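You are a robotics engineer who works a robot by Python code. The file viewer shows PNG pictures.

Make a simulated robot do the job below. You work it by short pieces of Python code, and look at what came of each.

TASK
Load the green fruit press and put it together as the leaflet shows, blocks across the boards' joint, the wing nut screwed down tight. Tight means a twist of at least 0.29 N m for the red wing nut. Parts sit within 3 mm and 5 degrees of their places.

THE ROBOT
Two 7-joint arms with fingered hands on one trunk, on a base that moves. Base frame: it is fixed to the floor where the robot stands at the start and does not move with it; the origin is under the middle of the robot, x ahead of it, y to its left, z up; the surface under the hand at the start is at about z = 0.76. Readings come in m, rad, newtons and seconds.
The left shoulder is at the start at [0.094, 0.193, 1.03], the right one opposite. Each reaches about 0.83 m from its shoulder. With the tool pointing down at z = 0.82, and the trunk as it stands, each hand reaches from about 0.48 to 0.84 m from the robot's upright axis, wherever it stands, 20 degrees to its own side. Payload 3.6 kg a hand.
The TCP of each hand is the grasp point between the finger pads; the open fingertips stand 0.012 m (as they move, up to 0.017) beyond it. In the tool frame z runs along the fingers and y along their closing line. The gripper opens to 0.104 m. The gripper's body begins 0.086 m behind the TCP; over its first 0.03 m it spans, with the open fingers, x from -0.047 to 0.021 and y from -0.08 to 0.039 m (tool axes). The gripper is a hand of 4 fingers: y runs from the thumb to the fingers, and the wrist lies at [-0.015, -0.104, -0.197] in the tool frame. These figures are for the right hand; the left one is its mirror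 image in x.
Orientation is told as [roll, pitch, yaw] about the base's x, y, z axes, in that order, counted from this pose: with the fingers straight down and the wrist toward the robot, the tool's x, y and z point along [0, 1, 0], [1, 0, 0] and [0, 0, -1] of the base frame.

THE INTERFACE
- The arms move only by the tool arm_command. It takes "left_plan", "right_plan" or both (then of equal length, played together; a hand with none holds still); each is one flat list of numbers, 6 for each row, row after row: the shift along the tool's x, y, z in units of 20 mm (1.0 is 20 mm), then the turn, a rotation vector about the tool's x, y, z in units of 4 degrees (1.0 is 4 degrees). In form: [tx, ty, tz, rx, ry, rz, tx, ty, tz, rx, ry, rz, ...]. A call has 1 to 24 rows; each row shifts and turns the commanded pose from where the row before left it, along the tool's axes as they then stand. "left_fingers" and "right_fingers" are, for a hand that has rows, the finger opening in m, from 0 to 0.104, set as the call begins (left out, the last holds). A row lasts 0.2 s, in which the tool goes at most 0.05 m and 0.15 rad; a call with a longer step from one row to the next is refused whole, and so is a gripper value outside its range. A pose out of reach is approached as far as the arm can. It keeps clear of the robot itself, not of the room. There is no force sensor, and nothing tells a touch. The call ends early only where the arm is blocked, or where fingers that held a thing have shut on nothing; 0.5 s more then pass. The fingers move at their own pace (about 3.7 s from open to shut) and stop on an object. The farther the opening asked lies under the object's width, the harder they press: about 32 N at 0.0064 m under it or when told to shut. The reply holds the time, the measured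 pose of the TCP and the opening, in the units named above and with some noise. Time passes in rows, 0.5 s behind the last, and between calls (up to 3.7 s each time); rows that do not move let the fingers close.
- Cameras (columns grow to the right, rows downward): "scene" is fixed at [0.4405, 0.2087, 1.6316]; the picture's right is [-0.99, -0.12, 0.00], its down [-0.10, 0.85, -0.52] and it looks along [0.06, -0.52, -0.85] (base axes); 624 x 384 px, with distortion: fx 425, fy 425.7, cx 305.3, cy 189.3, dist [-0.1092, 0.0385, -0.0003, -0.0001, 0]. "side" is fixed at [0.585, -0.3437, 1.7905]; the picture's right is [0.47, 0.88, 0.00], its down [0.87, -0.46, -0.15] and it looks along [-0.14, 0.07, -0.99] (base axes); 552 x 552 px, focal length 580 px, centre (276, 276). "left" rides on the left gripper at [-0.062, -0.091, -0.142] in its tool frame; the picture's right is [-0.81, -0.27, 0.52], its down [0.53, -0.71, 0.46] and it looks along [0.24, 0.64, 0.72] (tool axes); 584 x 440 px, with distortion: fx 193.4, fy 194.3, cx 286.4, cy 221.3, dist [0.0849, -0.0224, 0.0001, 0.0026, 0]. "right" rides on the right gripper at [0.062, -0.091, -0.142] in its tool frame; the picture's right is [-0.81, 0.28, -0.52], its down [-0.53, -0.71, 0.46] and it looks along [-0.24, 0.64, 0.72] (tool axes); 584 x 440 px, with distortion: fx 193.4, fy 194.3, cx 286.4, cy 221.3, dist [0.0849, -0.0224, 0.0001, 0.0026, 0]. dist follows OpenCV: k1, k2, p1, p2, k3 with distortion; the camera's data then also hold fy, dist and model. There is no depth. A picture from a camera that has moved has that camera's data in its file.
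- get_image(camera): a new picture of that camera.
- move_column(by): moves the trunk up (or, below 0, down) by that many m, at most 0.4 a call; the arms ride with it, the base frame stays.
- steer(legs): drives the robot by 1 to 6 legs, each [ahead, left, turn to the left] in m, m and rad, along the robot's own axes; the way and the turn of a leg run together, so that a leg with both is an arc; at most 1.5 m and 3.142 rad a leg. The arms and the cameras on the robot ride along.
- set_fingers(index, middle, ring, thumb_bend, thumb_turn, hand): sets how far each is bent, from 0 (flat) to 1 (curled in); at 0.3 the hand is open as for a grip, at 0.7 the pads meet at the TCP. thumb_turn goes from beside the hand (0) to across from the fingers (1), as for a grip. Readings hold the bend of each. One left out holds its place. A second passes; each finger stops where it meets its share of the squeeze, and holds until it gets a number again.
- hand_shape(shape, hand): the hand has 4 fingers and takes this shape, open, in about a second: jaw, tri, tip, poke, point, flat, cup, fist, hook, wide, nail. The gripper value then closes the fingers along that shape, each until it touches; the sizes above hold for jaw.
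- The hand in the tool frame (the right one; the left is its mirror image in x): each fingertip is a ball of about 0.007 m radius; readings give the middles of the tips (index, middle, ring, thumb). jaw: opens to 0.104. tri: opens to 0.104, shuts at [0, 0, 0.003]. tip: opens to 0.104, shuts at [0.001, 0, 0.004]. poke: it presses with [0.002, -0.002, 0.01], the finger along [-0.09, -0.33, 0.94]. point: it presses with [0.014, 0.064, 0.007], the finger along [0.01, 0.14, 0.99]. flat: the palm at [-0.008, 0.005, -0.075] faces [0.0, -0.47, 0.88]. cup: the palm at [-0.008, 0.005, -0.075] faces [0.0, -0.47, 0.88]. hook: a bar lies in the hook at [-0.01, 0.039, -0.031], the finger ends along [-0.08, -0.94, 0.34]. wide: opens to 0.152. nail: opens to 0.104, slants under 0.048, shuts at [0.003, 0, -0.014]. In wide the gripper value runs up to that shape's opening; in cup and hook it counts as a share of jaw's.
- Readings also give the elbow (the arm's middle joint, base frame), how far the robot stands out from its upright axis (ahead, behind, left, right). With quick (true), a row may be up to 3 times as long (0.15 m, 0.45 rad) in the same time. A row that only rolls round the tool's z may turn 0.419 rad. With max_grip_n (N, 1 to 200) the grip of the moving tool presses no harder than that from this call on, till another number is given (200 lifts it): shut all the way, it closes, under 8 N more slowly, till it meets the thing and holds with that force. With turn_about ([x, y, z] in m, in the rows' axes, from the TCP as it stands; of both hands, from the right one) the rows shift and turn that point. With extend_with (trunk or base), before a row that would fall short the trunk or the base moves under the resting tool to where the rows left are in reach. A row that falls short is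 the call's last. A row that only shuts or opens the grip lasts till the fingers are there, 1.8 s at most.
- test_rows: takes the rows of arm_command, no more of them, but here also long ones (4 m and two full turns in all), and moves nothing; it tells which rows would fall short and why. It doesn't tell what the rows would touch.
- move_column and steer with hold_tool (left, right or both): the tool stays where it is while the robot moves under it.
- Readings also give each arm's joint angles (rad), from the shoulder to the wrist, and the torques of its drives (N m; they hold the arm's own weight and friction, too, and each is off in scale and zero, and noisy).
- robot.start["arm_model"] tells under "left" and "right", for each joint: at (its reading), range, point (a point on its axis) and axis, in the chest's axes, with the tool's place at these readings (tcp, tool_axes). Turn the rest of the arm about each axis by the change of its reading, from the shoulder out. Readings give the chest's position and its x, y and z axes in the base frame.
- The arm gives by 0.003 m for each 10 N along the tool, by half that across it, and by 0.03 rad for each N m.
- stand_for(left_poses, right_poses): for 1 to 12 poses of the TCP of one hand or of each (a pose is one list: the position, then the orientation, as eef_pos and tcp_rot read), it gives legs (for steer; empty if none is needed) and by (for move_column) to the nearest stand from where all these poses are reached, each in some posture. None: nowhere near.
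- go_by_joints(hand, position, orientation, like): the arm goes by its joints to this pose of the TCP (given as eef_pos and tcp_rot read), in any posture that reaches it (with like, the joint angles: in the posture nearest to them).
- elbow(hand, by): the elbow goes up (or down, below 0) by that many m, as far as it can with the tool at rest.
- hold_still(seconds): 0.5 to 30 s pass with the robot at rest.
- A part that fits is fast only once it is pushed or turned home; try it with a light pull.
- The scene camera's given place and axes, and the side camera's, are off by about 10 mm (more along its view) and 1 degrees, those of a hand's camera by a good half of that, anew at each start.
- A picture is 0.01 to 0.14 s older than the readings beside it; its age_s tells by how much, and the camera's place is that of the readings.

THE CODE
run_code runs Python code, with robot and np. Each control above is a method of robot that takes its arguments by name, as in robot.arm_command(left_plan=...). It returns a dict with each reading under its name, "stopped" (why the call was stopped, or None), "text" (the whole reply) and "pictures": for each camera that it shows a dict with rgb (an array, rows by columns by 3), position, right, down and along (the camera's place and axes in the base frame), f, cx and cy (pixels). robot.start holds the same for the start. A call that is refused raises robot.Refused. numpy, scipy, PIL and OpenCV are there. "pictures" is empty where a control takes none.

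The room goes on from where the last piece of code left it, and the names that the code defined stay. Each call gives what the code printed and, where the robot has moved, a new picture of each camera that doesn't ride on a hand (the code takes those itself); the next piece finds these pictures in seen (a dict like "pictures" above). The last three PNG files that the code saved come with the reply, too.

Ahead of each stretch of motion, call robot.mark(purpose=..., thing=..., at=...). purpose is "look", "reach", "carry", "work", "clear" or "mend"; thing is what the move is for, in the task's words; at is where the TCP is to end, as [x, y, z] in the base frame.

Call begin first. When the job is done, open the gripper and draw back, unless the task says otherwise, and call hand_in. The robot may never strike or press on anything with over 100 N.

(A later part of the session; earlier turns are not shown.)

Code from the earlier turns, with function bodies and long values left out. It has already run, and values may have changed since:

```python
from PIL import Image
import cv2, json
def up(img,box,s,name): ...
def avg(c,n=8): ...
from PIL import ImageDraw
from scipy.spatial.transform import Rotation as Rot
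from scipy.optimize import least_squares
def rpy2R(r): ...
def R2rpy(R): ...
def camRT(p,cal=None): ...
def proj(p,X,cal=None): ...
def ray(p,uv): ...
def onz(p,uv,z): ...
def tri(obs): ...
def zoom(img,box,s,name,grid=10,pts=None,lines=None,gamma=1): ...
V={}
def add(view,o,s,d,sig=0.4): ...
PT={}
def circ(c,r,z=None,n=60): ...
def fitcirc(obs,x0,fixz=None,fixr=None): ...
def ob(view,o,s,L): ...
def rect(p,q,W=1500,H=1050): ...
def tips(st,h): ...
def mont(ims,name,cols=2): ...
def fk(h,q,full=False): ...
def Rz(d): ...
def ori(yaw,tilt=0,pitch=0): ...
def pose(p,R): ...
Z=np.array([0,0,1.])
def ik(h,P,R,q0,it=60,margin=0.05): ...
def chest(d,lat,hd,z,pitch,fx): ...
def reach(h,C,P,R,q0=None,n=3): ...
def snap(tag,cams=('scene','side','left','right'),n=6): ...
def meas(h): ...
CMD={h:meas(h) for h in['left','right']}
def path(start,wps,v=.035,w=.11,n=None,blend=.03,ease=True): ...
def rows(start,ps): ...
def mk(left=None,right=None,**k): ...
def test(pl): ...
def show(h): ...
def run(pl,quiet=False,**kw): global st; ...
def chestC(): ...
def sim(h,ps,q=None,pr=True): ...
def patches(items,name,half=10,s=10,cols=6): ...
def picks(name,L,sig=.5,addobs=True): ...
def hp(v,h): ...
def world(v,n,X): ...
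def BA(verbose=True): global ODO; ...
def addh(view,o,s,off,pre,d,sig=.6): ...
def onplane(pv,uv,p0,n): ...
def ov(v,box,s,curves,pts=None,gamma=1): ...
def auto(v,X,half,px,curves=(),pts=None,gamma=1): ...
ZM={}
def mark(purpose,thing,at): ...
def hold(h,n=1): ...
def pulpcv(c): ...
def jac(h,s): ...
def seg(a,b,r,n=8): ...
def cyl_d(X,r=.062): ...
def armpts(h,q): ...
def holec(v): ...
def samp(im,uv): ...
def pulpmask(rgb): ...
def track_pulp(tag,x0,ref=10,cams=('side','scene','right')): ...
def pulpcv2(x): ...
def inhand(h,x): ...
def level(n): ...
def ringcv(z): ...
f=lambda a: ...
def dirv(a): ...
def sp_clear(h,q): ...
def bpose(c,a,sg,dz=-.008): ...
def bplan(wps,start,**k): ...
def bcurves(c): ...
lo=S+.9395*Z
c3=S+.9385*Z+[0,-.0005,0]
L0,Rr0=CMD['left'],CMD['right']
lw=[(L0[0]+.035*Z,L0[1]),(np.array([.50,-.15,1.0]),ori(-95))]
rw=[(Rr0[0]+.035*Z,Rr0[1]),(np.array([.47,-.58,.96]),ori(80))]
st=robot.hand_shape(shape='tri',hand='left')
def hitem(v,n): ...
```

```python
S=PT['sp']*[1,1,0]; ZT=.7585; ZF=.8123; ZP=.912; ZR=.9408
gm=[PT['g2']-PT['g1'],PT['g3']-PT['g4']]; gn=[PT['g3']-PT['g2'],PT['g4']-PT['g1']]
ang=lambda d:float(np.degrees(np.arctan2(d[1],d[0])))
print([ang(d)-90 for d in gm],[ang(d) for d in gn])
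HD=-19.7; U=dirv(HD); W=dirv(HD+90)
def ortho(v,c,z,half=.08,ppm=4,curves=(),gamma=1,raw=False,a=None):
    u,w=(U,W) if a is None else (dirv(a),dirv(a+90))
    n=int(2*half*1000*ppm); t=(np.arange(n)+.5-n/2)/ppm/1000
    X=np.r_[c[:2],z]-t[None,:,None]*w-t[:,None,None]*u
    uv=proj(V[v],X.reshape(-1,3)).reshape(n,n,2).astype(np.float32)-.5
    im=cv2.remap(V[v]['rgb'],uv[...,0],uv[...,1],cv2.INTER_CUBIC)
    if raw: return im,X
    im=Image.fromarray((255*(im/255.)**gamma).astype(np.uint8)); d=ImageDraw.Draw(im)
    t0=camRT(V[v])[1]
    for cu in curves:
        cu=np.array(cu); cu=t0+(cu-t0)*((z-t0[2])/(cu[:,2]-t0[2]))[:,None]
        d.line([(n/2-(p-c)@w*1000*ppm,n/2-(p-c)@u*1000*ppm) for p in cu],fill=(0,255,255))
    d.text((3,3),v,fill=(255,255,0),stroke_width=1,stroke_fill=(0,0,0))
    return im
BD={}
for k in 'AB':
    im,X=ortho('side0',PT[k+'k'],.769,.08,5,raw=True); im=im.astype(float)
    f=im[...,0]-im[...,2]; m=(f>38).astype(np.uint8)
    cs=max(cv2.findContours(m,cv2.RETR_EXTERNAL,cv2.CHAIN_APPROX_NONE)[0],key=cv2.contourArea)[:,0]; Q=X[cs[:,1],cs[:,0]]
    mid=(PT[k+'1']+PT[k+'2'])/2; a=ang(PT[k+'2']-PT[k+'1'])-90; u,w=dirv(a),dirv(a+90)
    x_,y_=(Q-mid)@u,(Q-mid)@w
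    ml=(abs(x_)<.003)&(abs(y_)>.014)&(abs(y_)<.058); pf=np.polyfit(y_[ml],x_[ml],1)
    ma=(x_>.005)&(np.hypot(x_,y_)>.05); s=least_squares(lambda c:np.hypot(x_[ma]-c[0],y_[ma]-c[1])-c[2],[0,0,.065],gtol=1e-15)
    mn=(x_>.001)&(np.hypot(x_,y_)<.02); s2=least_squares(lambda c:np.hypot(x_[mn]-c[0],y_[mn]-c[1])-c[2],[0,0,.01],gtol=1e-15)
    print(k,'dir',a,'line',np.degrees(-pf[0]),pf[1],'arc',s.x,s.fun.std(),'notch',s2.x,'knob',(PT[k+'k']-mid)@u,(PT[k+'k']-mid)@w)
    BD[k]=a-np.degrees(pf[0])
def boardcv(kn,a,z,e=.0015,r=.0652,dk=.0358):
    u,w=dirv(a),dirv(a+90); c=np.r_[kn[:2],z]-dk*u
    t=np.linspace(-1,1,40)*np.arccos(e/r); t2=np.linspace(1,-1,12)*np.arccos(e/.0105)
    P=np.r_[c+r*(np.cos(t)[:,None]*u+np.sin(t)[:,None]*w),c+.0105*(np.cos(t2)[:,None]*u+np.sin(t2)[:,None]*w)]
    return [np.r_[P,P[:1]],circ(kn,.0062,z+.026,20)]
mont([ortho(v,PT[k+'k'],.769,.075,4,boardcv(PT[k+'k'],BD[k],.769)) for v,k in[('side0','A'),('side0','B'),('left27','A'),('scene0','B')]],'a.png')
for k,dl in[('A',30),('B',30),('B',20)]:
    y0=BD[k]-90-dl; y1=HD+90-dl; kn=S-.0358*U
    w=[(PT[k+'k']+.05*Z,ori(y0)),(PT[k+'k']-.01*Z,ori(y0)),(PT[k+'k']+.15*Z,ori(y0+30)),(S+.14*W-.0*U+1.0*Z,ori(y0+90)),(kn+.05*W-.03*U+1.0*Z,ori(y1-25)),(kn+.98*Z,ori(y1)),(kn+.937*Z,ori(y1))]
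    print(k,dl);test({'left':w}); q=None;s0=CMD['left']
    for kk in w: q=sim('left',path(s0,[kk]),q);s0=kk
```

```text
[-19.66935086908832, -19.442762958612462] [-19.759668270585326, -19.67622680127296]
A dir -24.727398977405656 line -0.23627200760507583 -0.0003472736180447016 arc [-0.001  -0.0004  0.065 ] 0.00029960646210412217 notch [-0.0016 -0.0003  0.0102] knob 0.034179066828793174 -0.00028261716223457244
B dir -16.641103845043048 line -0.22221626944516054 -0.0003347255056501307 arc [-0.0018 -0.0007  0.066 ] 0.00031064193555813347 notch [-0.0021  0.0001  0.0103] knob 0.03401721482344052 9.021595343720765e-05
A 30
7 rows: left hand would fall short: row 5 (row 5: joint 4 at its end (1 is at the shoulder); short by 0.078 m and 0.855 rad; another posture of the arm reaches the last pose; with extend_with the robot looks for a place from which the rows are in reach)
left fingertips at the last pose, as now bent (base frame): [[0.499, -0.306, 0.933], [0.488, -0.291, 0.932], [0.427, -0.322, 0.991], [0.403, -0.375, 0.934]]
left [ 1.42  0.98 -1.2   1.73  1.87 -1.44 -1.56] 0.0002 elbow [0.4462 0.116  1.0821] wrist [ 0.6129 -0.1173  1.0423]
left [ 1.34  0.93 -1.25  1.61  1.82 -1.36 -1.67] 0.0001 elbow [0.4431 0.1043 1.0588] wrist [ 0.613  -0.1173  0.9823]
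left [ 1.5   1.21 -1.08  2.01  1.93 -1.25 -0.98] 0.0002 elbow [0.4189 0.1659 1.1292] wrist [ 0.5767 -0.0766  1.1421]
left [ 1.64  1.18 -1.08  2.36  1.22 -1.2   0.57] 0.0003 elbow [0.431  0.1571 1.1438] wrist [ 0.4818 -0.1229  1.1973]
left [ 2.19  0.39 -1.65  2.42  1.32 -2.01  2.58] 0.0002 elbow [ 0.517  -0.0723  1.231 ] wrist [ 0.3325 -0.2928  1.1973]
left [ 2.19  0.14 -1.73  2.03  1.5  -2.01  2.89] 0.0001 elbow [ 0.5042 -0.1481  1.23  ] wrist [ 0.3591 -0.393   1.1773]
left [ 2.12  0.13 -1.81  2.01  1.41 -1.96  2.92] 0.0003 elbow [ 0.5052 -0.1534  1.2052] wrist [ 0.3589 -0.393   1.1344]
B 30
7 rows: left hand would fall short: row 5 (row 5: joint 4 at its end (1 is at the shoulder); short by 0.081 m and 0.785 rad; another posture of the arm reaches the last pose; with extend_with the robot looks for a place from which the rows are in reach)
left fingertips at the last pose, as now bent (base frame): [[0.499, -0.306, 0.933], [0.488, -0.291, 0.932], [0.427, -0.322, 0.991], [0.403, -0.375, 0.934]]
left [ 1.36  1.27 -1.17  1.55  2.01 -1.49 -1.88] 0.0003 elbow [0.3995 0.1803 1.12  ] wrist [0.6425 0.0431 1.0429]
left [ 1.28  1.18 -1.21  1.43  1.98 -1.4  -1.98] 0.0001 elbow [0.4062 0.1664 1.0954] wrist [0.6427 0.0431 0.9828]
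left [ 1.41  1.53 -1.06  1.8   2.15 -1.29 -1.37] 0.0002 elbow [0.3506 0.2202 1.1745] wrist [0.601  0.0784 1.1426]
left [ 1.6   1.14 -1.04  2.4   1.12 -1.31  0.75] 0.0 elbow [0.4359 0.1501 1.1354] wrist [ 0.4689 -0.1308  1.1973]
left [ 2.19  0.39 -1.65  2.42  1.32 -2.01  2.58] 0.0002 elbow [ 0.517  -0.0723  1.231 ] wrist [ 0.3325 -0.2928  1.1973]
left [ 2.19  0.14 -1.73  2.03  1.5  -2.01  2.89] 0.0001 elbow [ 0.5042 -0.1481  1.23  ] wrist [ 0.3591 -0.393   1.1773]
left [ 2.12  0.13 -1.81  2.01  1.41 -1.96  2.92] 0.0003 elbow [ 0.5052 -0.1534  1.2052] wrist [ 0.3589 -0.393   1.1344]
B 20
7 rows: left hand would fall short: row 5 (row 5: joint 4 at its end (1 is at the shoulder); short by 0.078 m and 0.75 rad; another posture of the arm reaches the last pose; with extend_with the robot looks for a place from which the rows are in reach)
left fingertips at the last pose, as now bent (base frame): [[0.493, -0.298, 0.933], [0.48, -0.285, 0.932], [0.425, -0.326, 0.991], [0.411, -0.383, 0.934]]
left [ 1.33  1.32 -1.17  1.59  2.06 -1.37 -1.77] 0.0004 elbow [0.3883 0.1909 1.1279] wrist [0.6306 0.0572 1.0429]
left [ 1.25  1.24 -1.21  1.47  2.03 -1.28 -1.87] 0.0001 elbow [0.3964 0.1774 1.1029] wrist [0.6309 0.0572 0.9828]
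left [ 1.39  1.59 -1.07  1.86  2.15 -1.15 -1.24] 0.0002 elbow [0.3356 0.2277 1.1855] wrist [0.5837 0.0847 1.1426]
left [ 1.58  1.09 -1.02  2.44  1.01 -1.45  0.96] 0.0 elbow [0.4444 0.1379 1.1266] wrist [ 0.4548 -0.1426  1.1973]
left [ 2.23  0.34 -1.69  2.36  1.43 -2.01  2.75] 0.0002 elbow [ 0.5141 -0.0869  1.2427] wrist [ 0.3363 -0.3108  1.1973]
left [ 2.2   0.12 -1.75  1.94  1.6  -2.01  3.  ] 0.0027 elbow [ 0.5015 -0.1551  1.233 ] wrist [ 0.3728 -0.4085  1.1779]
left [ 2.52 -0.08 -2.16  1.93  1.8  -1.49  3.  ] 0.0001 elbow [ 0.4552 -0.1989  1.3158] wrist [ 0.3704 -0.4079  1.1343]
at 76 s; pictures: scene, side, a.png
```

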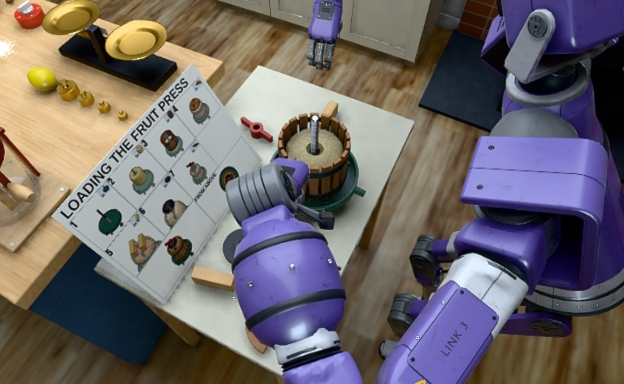

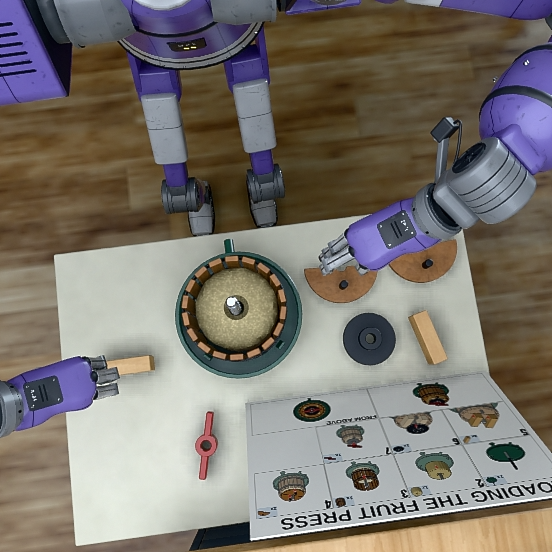

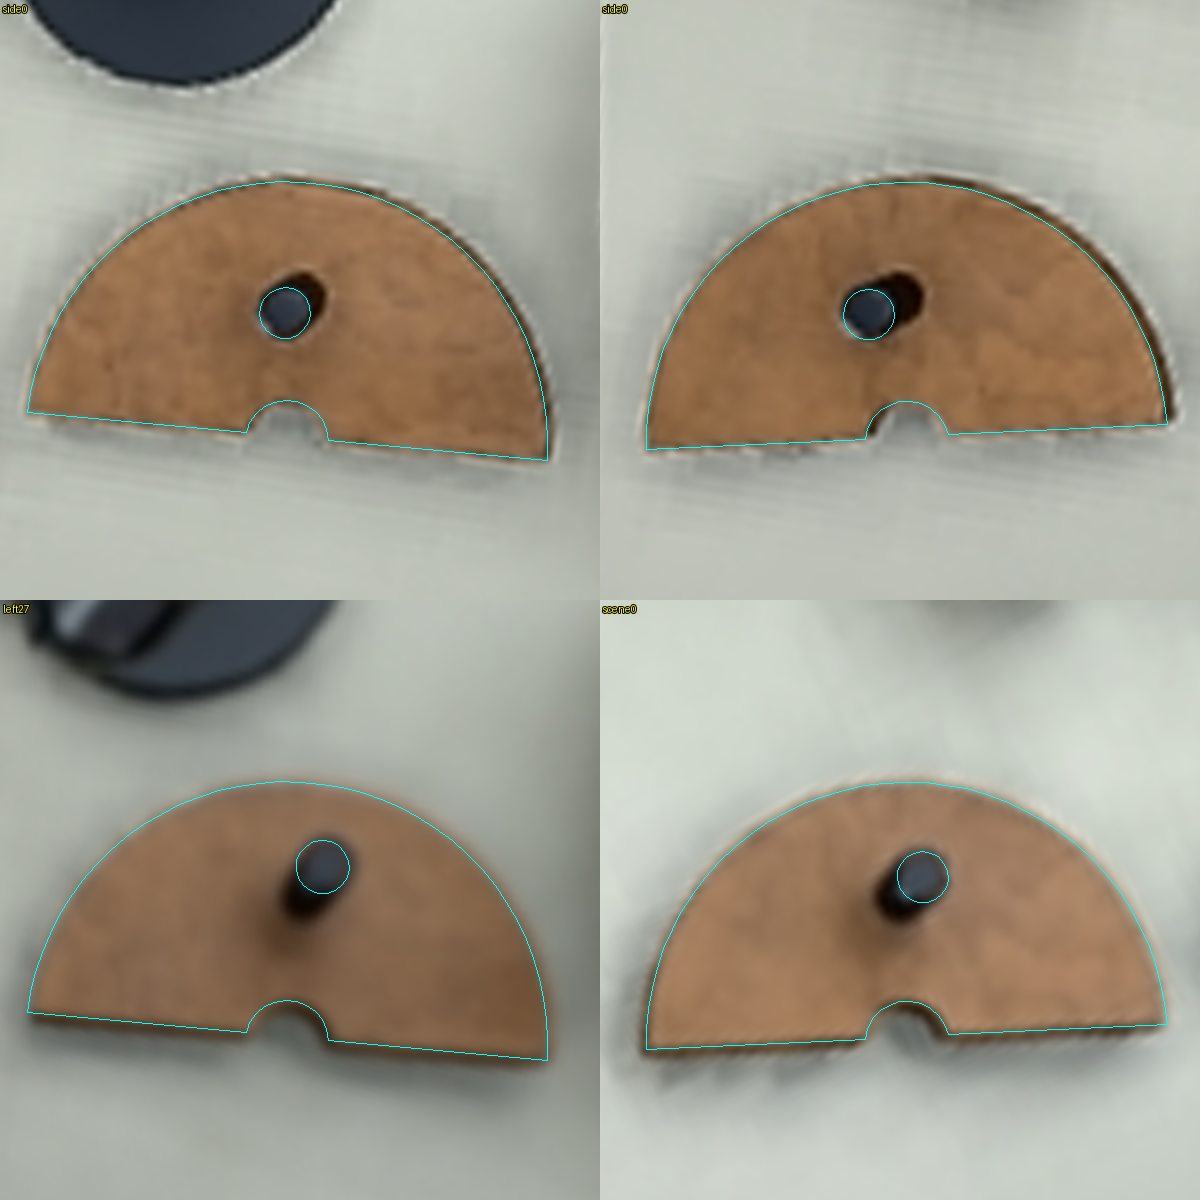

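```python
def boardcv(kn,a,z,e=.001,r=.0652,dk=.0357):
    u,w=dirv(a),dirv(a+90); c=np.r_[kn[:2],z]-dk*u
    t=np.linspace(-1,1,40)*np.arccos(e/r); t2=np.linspace(1,-1,12)*np.arccos(e/.0105)
    P=np.r_[c+r*(np.cos(t)[:,None]*u+np.sin(t)[:,None]*w),c+.0105*(np.cos(t2)[:,None]*u+np.sin(t2)[:,None]*w)]
    return [np.r_[P,P[:1]],circ(kn,.0062,z+.026,20)]
RA=ori(BD['A']-80); gA=np.r_[PT['Ak'][:2],.769+.018]-.002*RA[:,1]
RA2=ori(HD-80); pA=S+.0357*U-.002*RA2[:,1]+(ZP+.0105+.018)*Z
test({'left':[(gA+.04*Z,RA),(gA,RA),(gA+.19*Z,RA),(pA+.05*Z+.02*U+.08*W,RA2),(pA+.04*Z,RA2),(pA,RA2)]})
mark('reach','board',gA)
run(mk(left=[(gA+.06*Z,RA),(gA+.03*Z,RA,.015)],v=.028,blend=.015),left_fingers=.034,max_grip_n=10)
snap(28)
mont([auto(v,gA,.08,600,boardcv(PT['Ak'],BD['A'],.769),tips(st,'left')) for v in['side28','scene28','left28']],'a.png')
```

```text
6 rows: every row is in reach
left fingertips at the last pose, as now bent (base frame): [[0.498, -0.414, 0.936], [0.516, -0.418, 0.935], [0.542, -0.356, 0.994], [0.527, -0.299, 0.938]]
t 80.5 chest [0.125, -0.2332, 1.1953]
left pos [ 0.5205 -0.1622  0.8147] err mm [ 1.   0.9 -2.3] rot err deg [ 0.22 -0.06  0.23] w 0.0349 bend [0.57, 0.57, 0.95, 0.56, 1.0]
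   tips [[-0.0089, 0.0238, 0.0036], [0.009, 0.0245, 0.0037], [0.0256, -0.0068, -0.0555], [-0.0004, -0.0251, 0.0025]]
   q [1.285, 1.18, -1.237, 1.911, 1.733, -0.895, -1.002] tau [6.88, 7.46, 6.82, 1.9, 0.55, 0.4, -0.1] elbow [0.4065, 0.1652, 1.0929]
side28 origin [299 238] scale 6.5217
scene28 origin [252 214] scale 8.3333
left28 origin [215 188] scale 3.7975
at 81 s; pictures: scene, side, a.png
```

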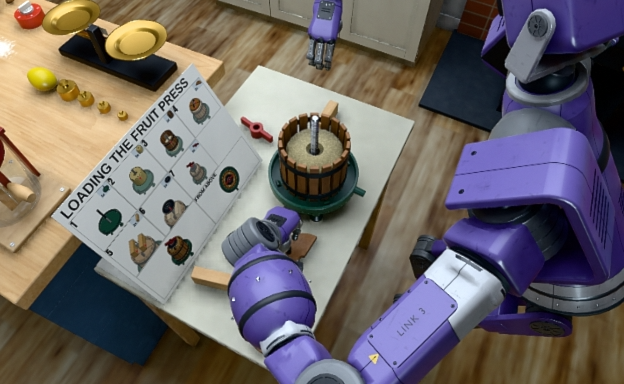

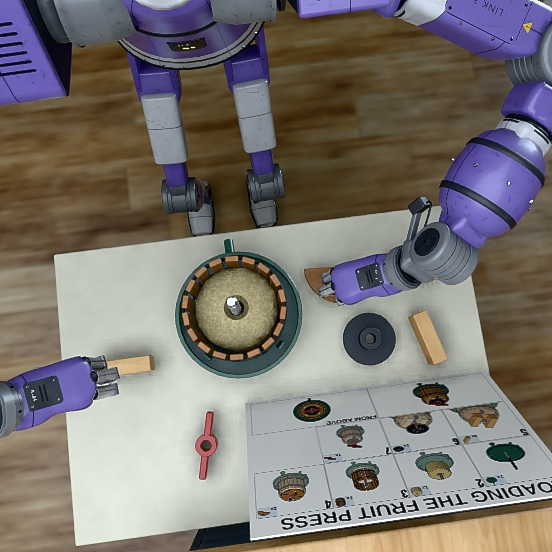

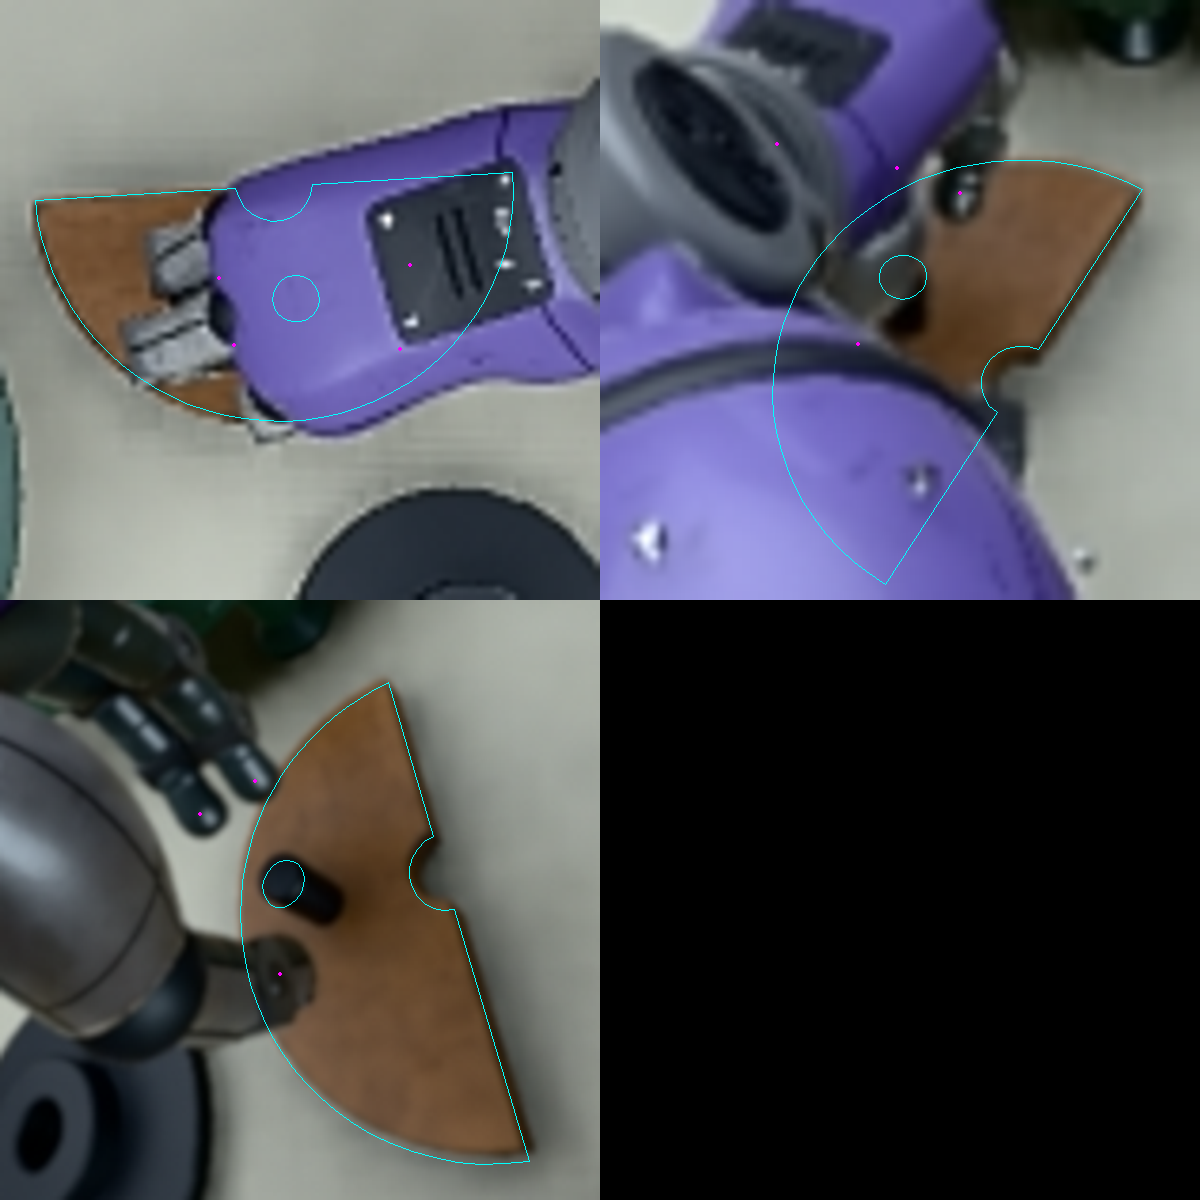

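```python
gA=gA+.001*Z
run(mk(left=[(gA,RA)],v=.014),left_fingers=.024,quiet=True)
run(hold('left',1),left_fingers=0.)
snap(29)
mark('carry','board',pA)
run(mk(left=[(gA+.04*Z,RA)],v=.018))
snap(30)
mont([auto('left29',gA,.08,600,boardcv(PT['Ak'],BD['A'],.769),tips(V['left29']['st'],'left'))]+[auto(v,gA+.04*Z,.08,600,boardcv(PT['Ak'],BD['A'],.809),tips(st,'left')) for v in['left30','side30','scene30']],'a.png')
```

```text
t 83.3 chest [0.125, -0.2332, 1.1952]
left pos [ 0.5198 -0.1615  0.7876] err mm [ 0.3  1.6 -0.4] rot err deg [ 0.22 -0.06  0.23] w 0.0062 bend [0.68, 0.68, 0.98, 0.67, 1.0]
   tips [[-0.0093, 0.0087, 0.0042], [0.0093, 0.0102, 0.0045], [0.0249, -0.0067, -0.0593], [0.0002, -0.011, 0.0031]]
   q [1.239, 1.141, -1.25, 1.852, 1.717, -0.857, -1.049] tau [6.88, 7.19, 6.78, 1.98, 0.61, 0.4, -0.18] elbow [0.4081, 0.1575, 1.0809]
t 84.5 chest [0.1251, -0.2334, 1.1939]
left pos [ 0.5186 -0.1621  0.8282] err mm [-0.9  1.   0.2] rot err deg [ 0.22 -0.06  0.23] w 0.0063 bend [0.68, 0.68, 1.0, 0.68, 1.0]
   tips [[-0.0093, 0.0087, 0.0042], [0.0101, 0.0092, 0.003], [0.0246, -0.004, -0.0658], [-0.0001, -0.0112, 0.0038]]
   q [1.326, 1.197, -1.251, 1.941, 1.745, -0.908, -0.977] tau [7.13, 7.78, 7.61, 1.97, 0.73, 0.29, -0.19] elbow [0.4086, 0.1648, 1.1029]
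left29 origin [191 170] scale 3.4091
left30 origin [192 171] scale 3.4091
side30 origin [300 233] scale 6.25
scene30 origin [249 203] scale 7.8947
at 85 s; pictures: scene, side, a.png
```

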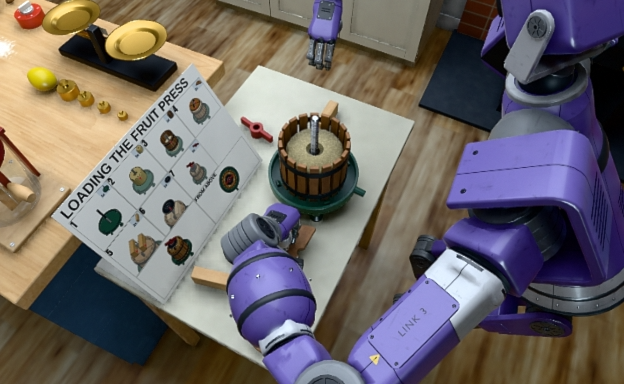

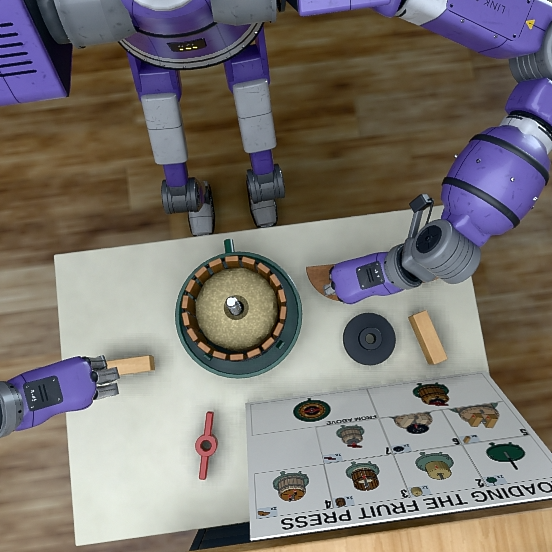

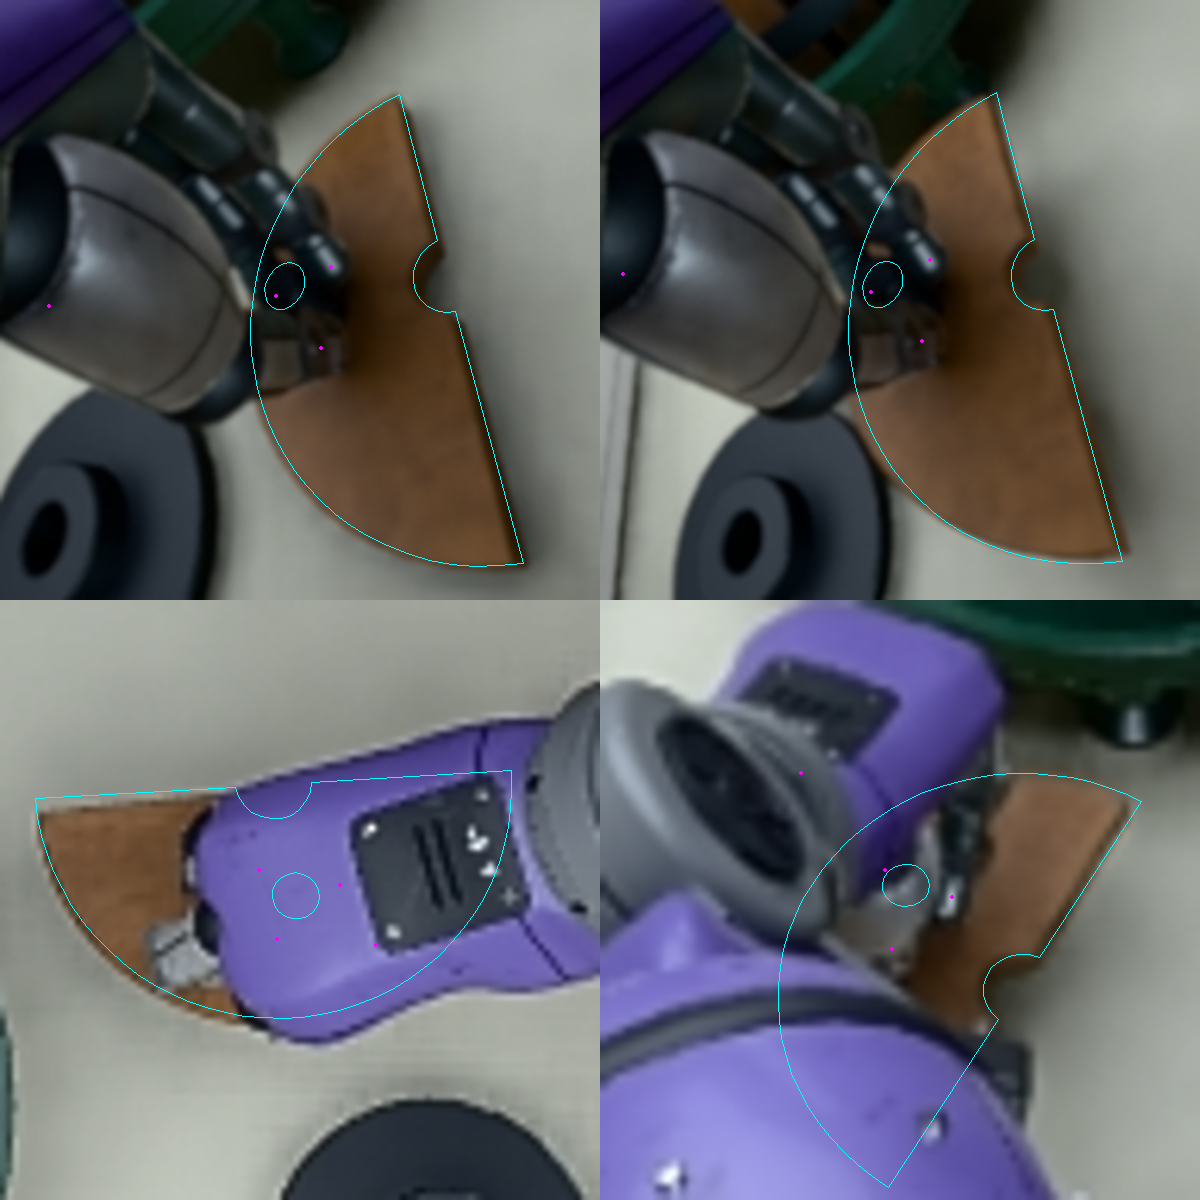

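```python
RA2=ori(HD-81.3)
hv_=pA+.044*Z+.004*U
run(mk(left=[(np.r_[gA[:2],.985]+.015*U,RA),(hv_+.012*Z+.018*U+.085*W,RA2),(hv_+.016*U+.004*Z,RA2),(hv_,RA2,.012)],v=.03,blend=.02))
snap(31)
p,R=meas('left'); kn=p+.001*R[:,1]
mont([auto(v,p-.015*Z-.01*U,.085,650,boardcv(kn,HD,p[2]-.0186)) for v in['left31','right31','side31','scene31']],'a.png')
```

```text
t 87.9 chest [0.1251, -0.2334, 1.1938]
left pos [ 0.5208 -0.3594  0.9827] err mm [ 1.   1.1 -1.8] rot err deg [ 0.09 -0.43  0.1 ] w 0.006 bend [0.69, 0.68, 1.0, 0.68, 1.0]
   tips [[-0.0091, 0.0073, 0.0041], [0.0078, 0.0101, 0.0023], [0.0246, -0.004, -0.0658], [-0.0001, -0.0112, 0.0038]]
   q [1.749, 0.67, -1.22, 1.878, 1.571, -1.175, -0.281] tau [11.63, 1.53, 8.14, 1.23, 0.47, 0.65, -0.1] elbow [0.5046, 0.0176, 1.1184]
left31 origin [208 173] scale 3.6111
right31 origin [273  85] scale 6.3725
side31 origin [178 265] scale 5.4167
scene31 origin [260  86] scale 7.9268
at 88 s; pictures: scene, side, a.png
```

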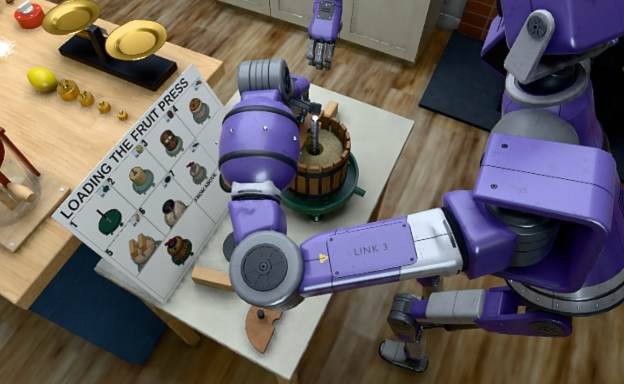

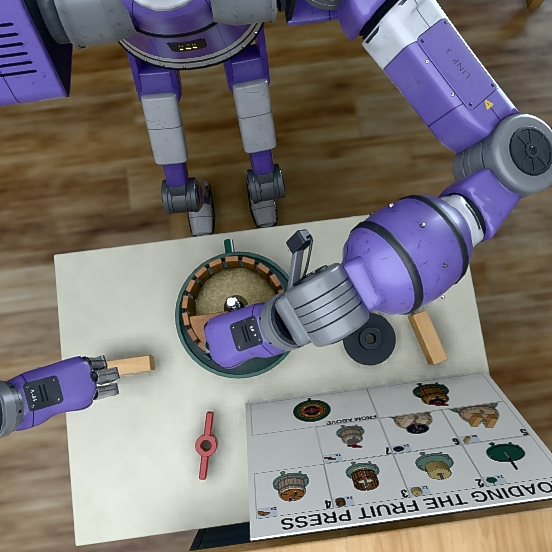

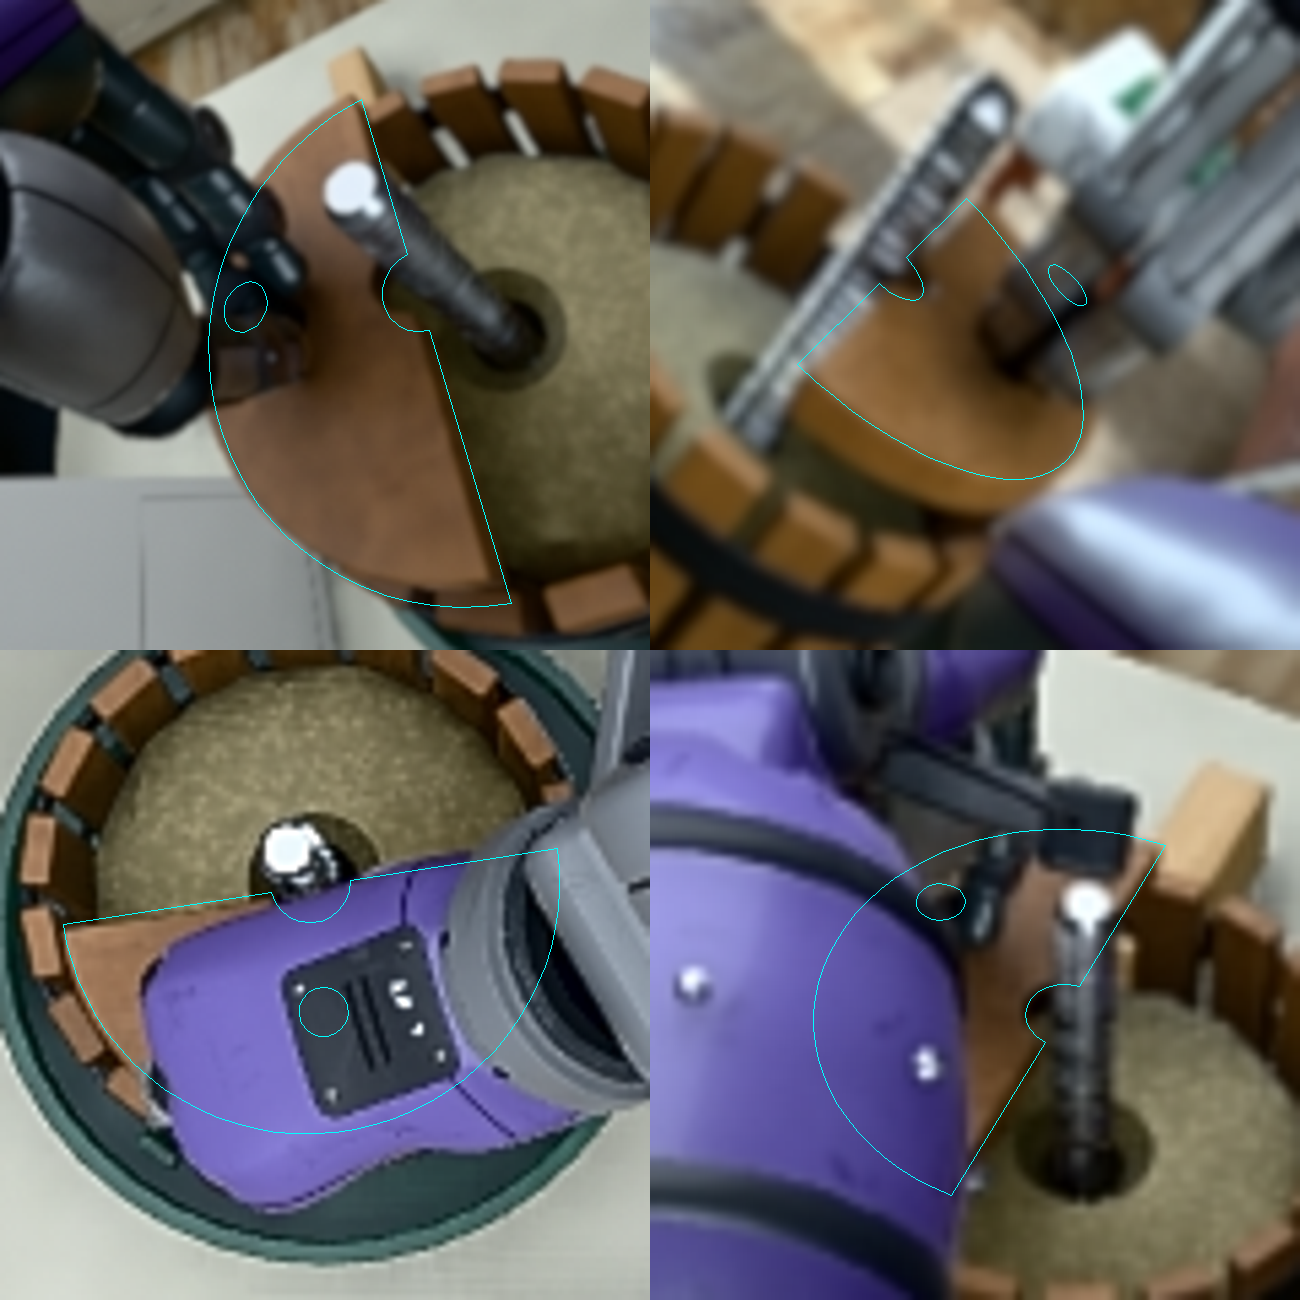

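```python
def px(v,xy,cell):
    o,s=ZM[v]; return o+np.array([xy[0]%cell,xy[1]%cell])/s
def fitpose(items,x0,prior=None,flat=None):
    def T(x,M): return Rot.from_rotvec(x[3:]).apply(np.atleast_2d(M))+x[:3]
    def res(x):
        r=[]
        for v,uv,M in items:
            q=proj(V[v],T(x,M)); w=2. if V[v]['name'] in('side','scene') else 1.
            if len(q)==1: r+=list(w*(q[0]-uv))
            else:
                a,b=q[:-1],q[1:]; d=b-a; t=np.clip(((uv-a)*d).sum(1)/((d*d).sum(1)+1e-12),0,1); e=a+t[:,None]*d-uv; i=np.argmin((e*e).sum(1))
                r.append(w*(e[i,0]*d[i,1]-e[i,1]*d[i,0])/np.linalg.norm(d[i]))
        if prior is not None: r+=list((T(x,prior[0])[0]-prior[1])/prior[2])
        if flat is not None: n=Rot.from_rotvec(x[3:]).apply(Z); r+=[n[0]*1e3,n[1]*1e3,(x[2]-flat[0])/flat[1]]
        return np.array(r)
    s=least_squares(res,x0,x_scale=[.001]*3+[.02]*3,loss='soft_l1'); x=s.x; R=Rot.from_rotvec(x[3:]).as_matrix()
    sd=np.sqrt(np.diag(np.linalg.pinv(s.jac.T@s.jac)))
    print('off U,W mm',np.round([1e3*(x[:3]-S)@U,1e3*(x[:3]-S)@W],1),'z',round(x[2],4),'yaw-HD',round(ang(R[:,0])-HD,1),'normal U,W deg',np.round(np.degrees([R[:,2]@U,R[:,2]@W]),1),'rms',s.fun.std().round(2),'sd',(sd[:3]*1e3).round(1),np.degrees(sd[3:]).round(1))
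    return x
BC=boardcv(np.array([.0357,0,0]),0,0)
BM=dict(c1=[.001,-.0652,0],c2=[.001,.0652,0],n1=[.001,-.0105,0],n2=[.001,.0105,0],o=BC[0],k=[.0357,0,.026])
def items(v,cell,L,M=BM,sp=None):
    sh=np.zeros(2) if sp is None else proj(V[v],PT['sp'])[0]-px(v,sp,cell)
    if sp is not None: print(v,'shift',sh)
    return [(v,px(v,xy,cell)+sh,np.array(M[k])) for k,xy in L]
def cvs(x,C=BC): return [Rot.from_rotvec(x[3:]).apply(c)+x[:3] for c in C]
it=items('left31',650,[('c1',(355,99)),('c2',(496,583)),('n2',(420,331))]+[('o',q) for q in[(375,295),(420,586),(330,563),(260,500),(211,415),(270,158)]],sp=(352,187))
it+=items('right31',650,[('c1',(805,365)),('c2',(968,203)),('n1',(880,283))]+[('o',q) for q in[(900,443),(1010,476),(1085,420)]])
it+=items('side31',650,[('c1',(66,934))]+[('o',q) for q in[(220,907),(88,1005),(135,1070)]],sp=(289,849))
it+=items('scene31',650,[('c1',(1153,845)),('n2',(1040,1045)),('o',(975,1150))],sp=(1087,902))
x=fitpose(it,np.r_[kn[:2]-.0357*U[:2],p[2]-.0186,0,0,np.radians(HD)],prior=([.0357,0,.015],p+R@[0,.001,.0035],.002))
mont([auto(v,p-.015*Z-.01*U,.085,650,cvs(x)+[circ(S,.068,ZR)]) for v in['left31','right31','side31','scene31']],'a.png')
```

```text
left31 shift [1.5751 3.8845]
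side31 shift [-0.3572 -0.1004]
scene31 shift [ 0.261  -0.3165]
off U,W mm [5.7 2. ] z 0.9635 yaw-HD 0.5 normal U,W deg [-0.6 -0. ] rms 1.04 sd [0.3 0.3 0.8] [0.8 1.4 0.5]
left31 origin [208 173] scale 3.6111
right31 origin [273  85] scale 6.3725
side31 origin [178 265] scale 5.4167
scene31 origin [260  86] scale 7.9268
at 88 s; pictures: a.png
```

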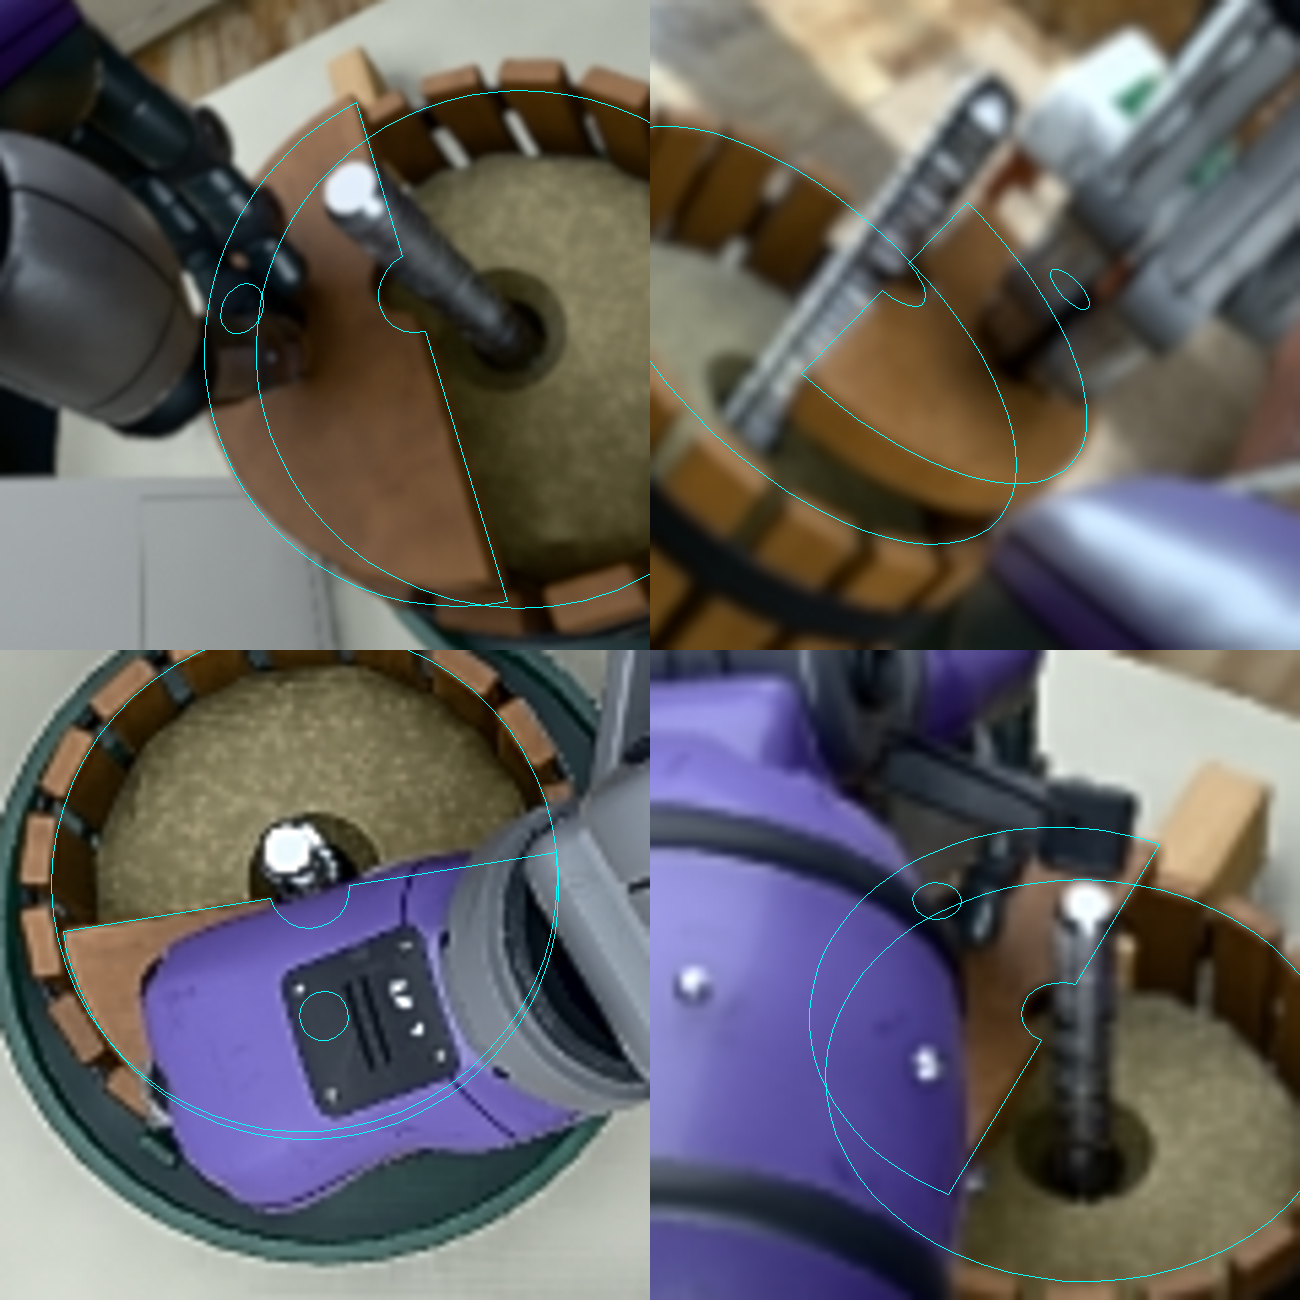

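```python
bt,bR=inhand('left',x)
def objnow(h,bt,bR):
    p,R=meas(h); x=np.r_[p+R@bt,Rot.from_matrix(R@bR).as_rotvec()]; print('object off U,W',np.round([1e3*(x[:3]-S)@U,1e3*(x[:3]-S)@W],1),'z',round(x[2],4),'yaw-HD',round(ang((R@bR)[:,0])-HD,1)); return x
c=CMD['left'][0]-.0053*U-.002*W
run({'left':[((c+CMD['left'][0])/2-.002*Z,RA2),(c-.005*Z,RA2),(c-.009*Z,RA2)]},quiet=True); x=objnow('left',bt,bR)
e=(x[:3]-S-.0004*U)*[1,1,0]
c=CMD['left'][0]-.7*e; dz=x[2]-(ZP+.0105)
run({'left':[(c-.001*Z,RA2)]+[(c-dz*f*Z,RA2) for f in(.2,.42,.64,.84,1)]}); x=objnow('left',bt,bR)
snap(32)
xt=np.r_[S[:2],ZP+.0105,0,0,np.radians(HD)]
mont([auto(v,xt[:3]+.02*U,.085,650,cvs(xt),[PT['sp']]) for v in['left32','right32','side32','scene32']],'a.png')
```

```text
object off U,W [ 0.8 -0.2] z 0.9554 yaw-HD 0.5
t 90.2 chest [0.1252, -0.2334, 1.1934]
left pos [ 0.5135 -0.3591  0.9415] err mm [-0.5  1.3 -1.1] rot err deg [ 0.11 -0.31  0.1 ] w 0.0067 bend [0.69, 0.68, 1.0, 0.67, 1.0]
   tips [[-0.009, 0.0088, 0.0036], [0.0078, 0.0101, 0.0023], [0.0246, -0.004, -0.0658], [-0.0014, -0.0109, 0.0023]]
   q [1.686, 0.682, -1.276, 1.89, 1.506, -1.096, -0.297] tau [10.97, 1.32, 8.04, 1.38, 0.37, 0.76, -0.16] elbow [0.4988, 0.0246, 1.104]
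object off U,W [-1.3 -0.2] z 0.9224 yaw-HD 0.5
left32 origin [213 170] scale 3.6517
right32 origin [255 106] scale 6.9149
side32 origin [180 264] scale 5.7018
scene32 origin [267 103] scale 8.3333
at 90 s; pictures: scene, side, a.png
```

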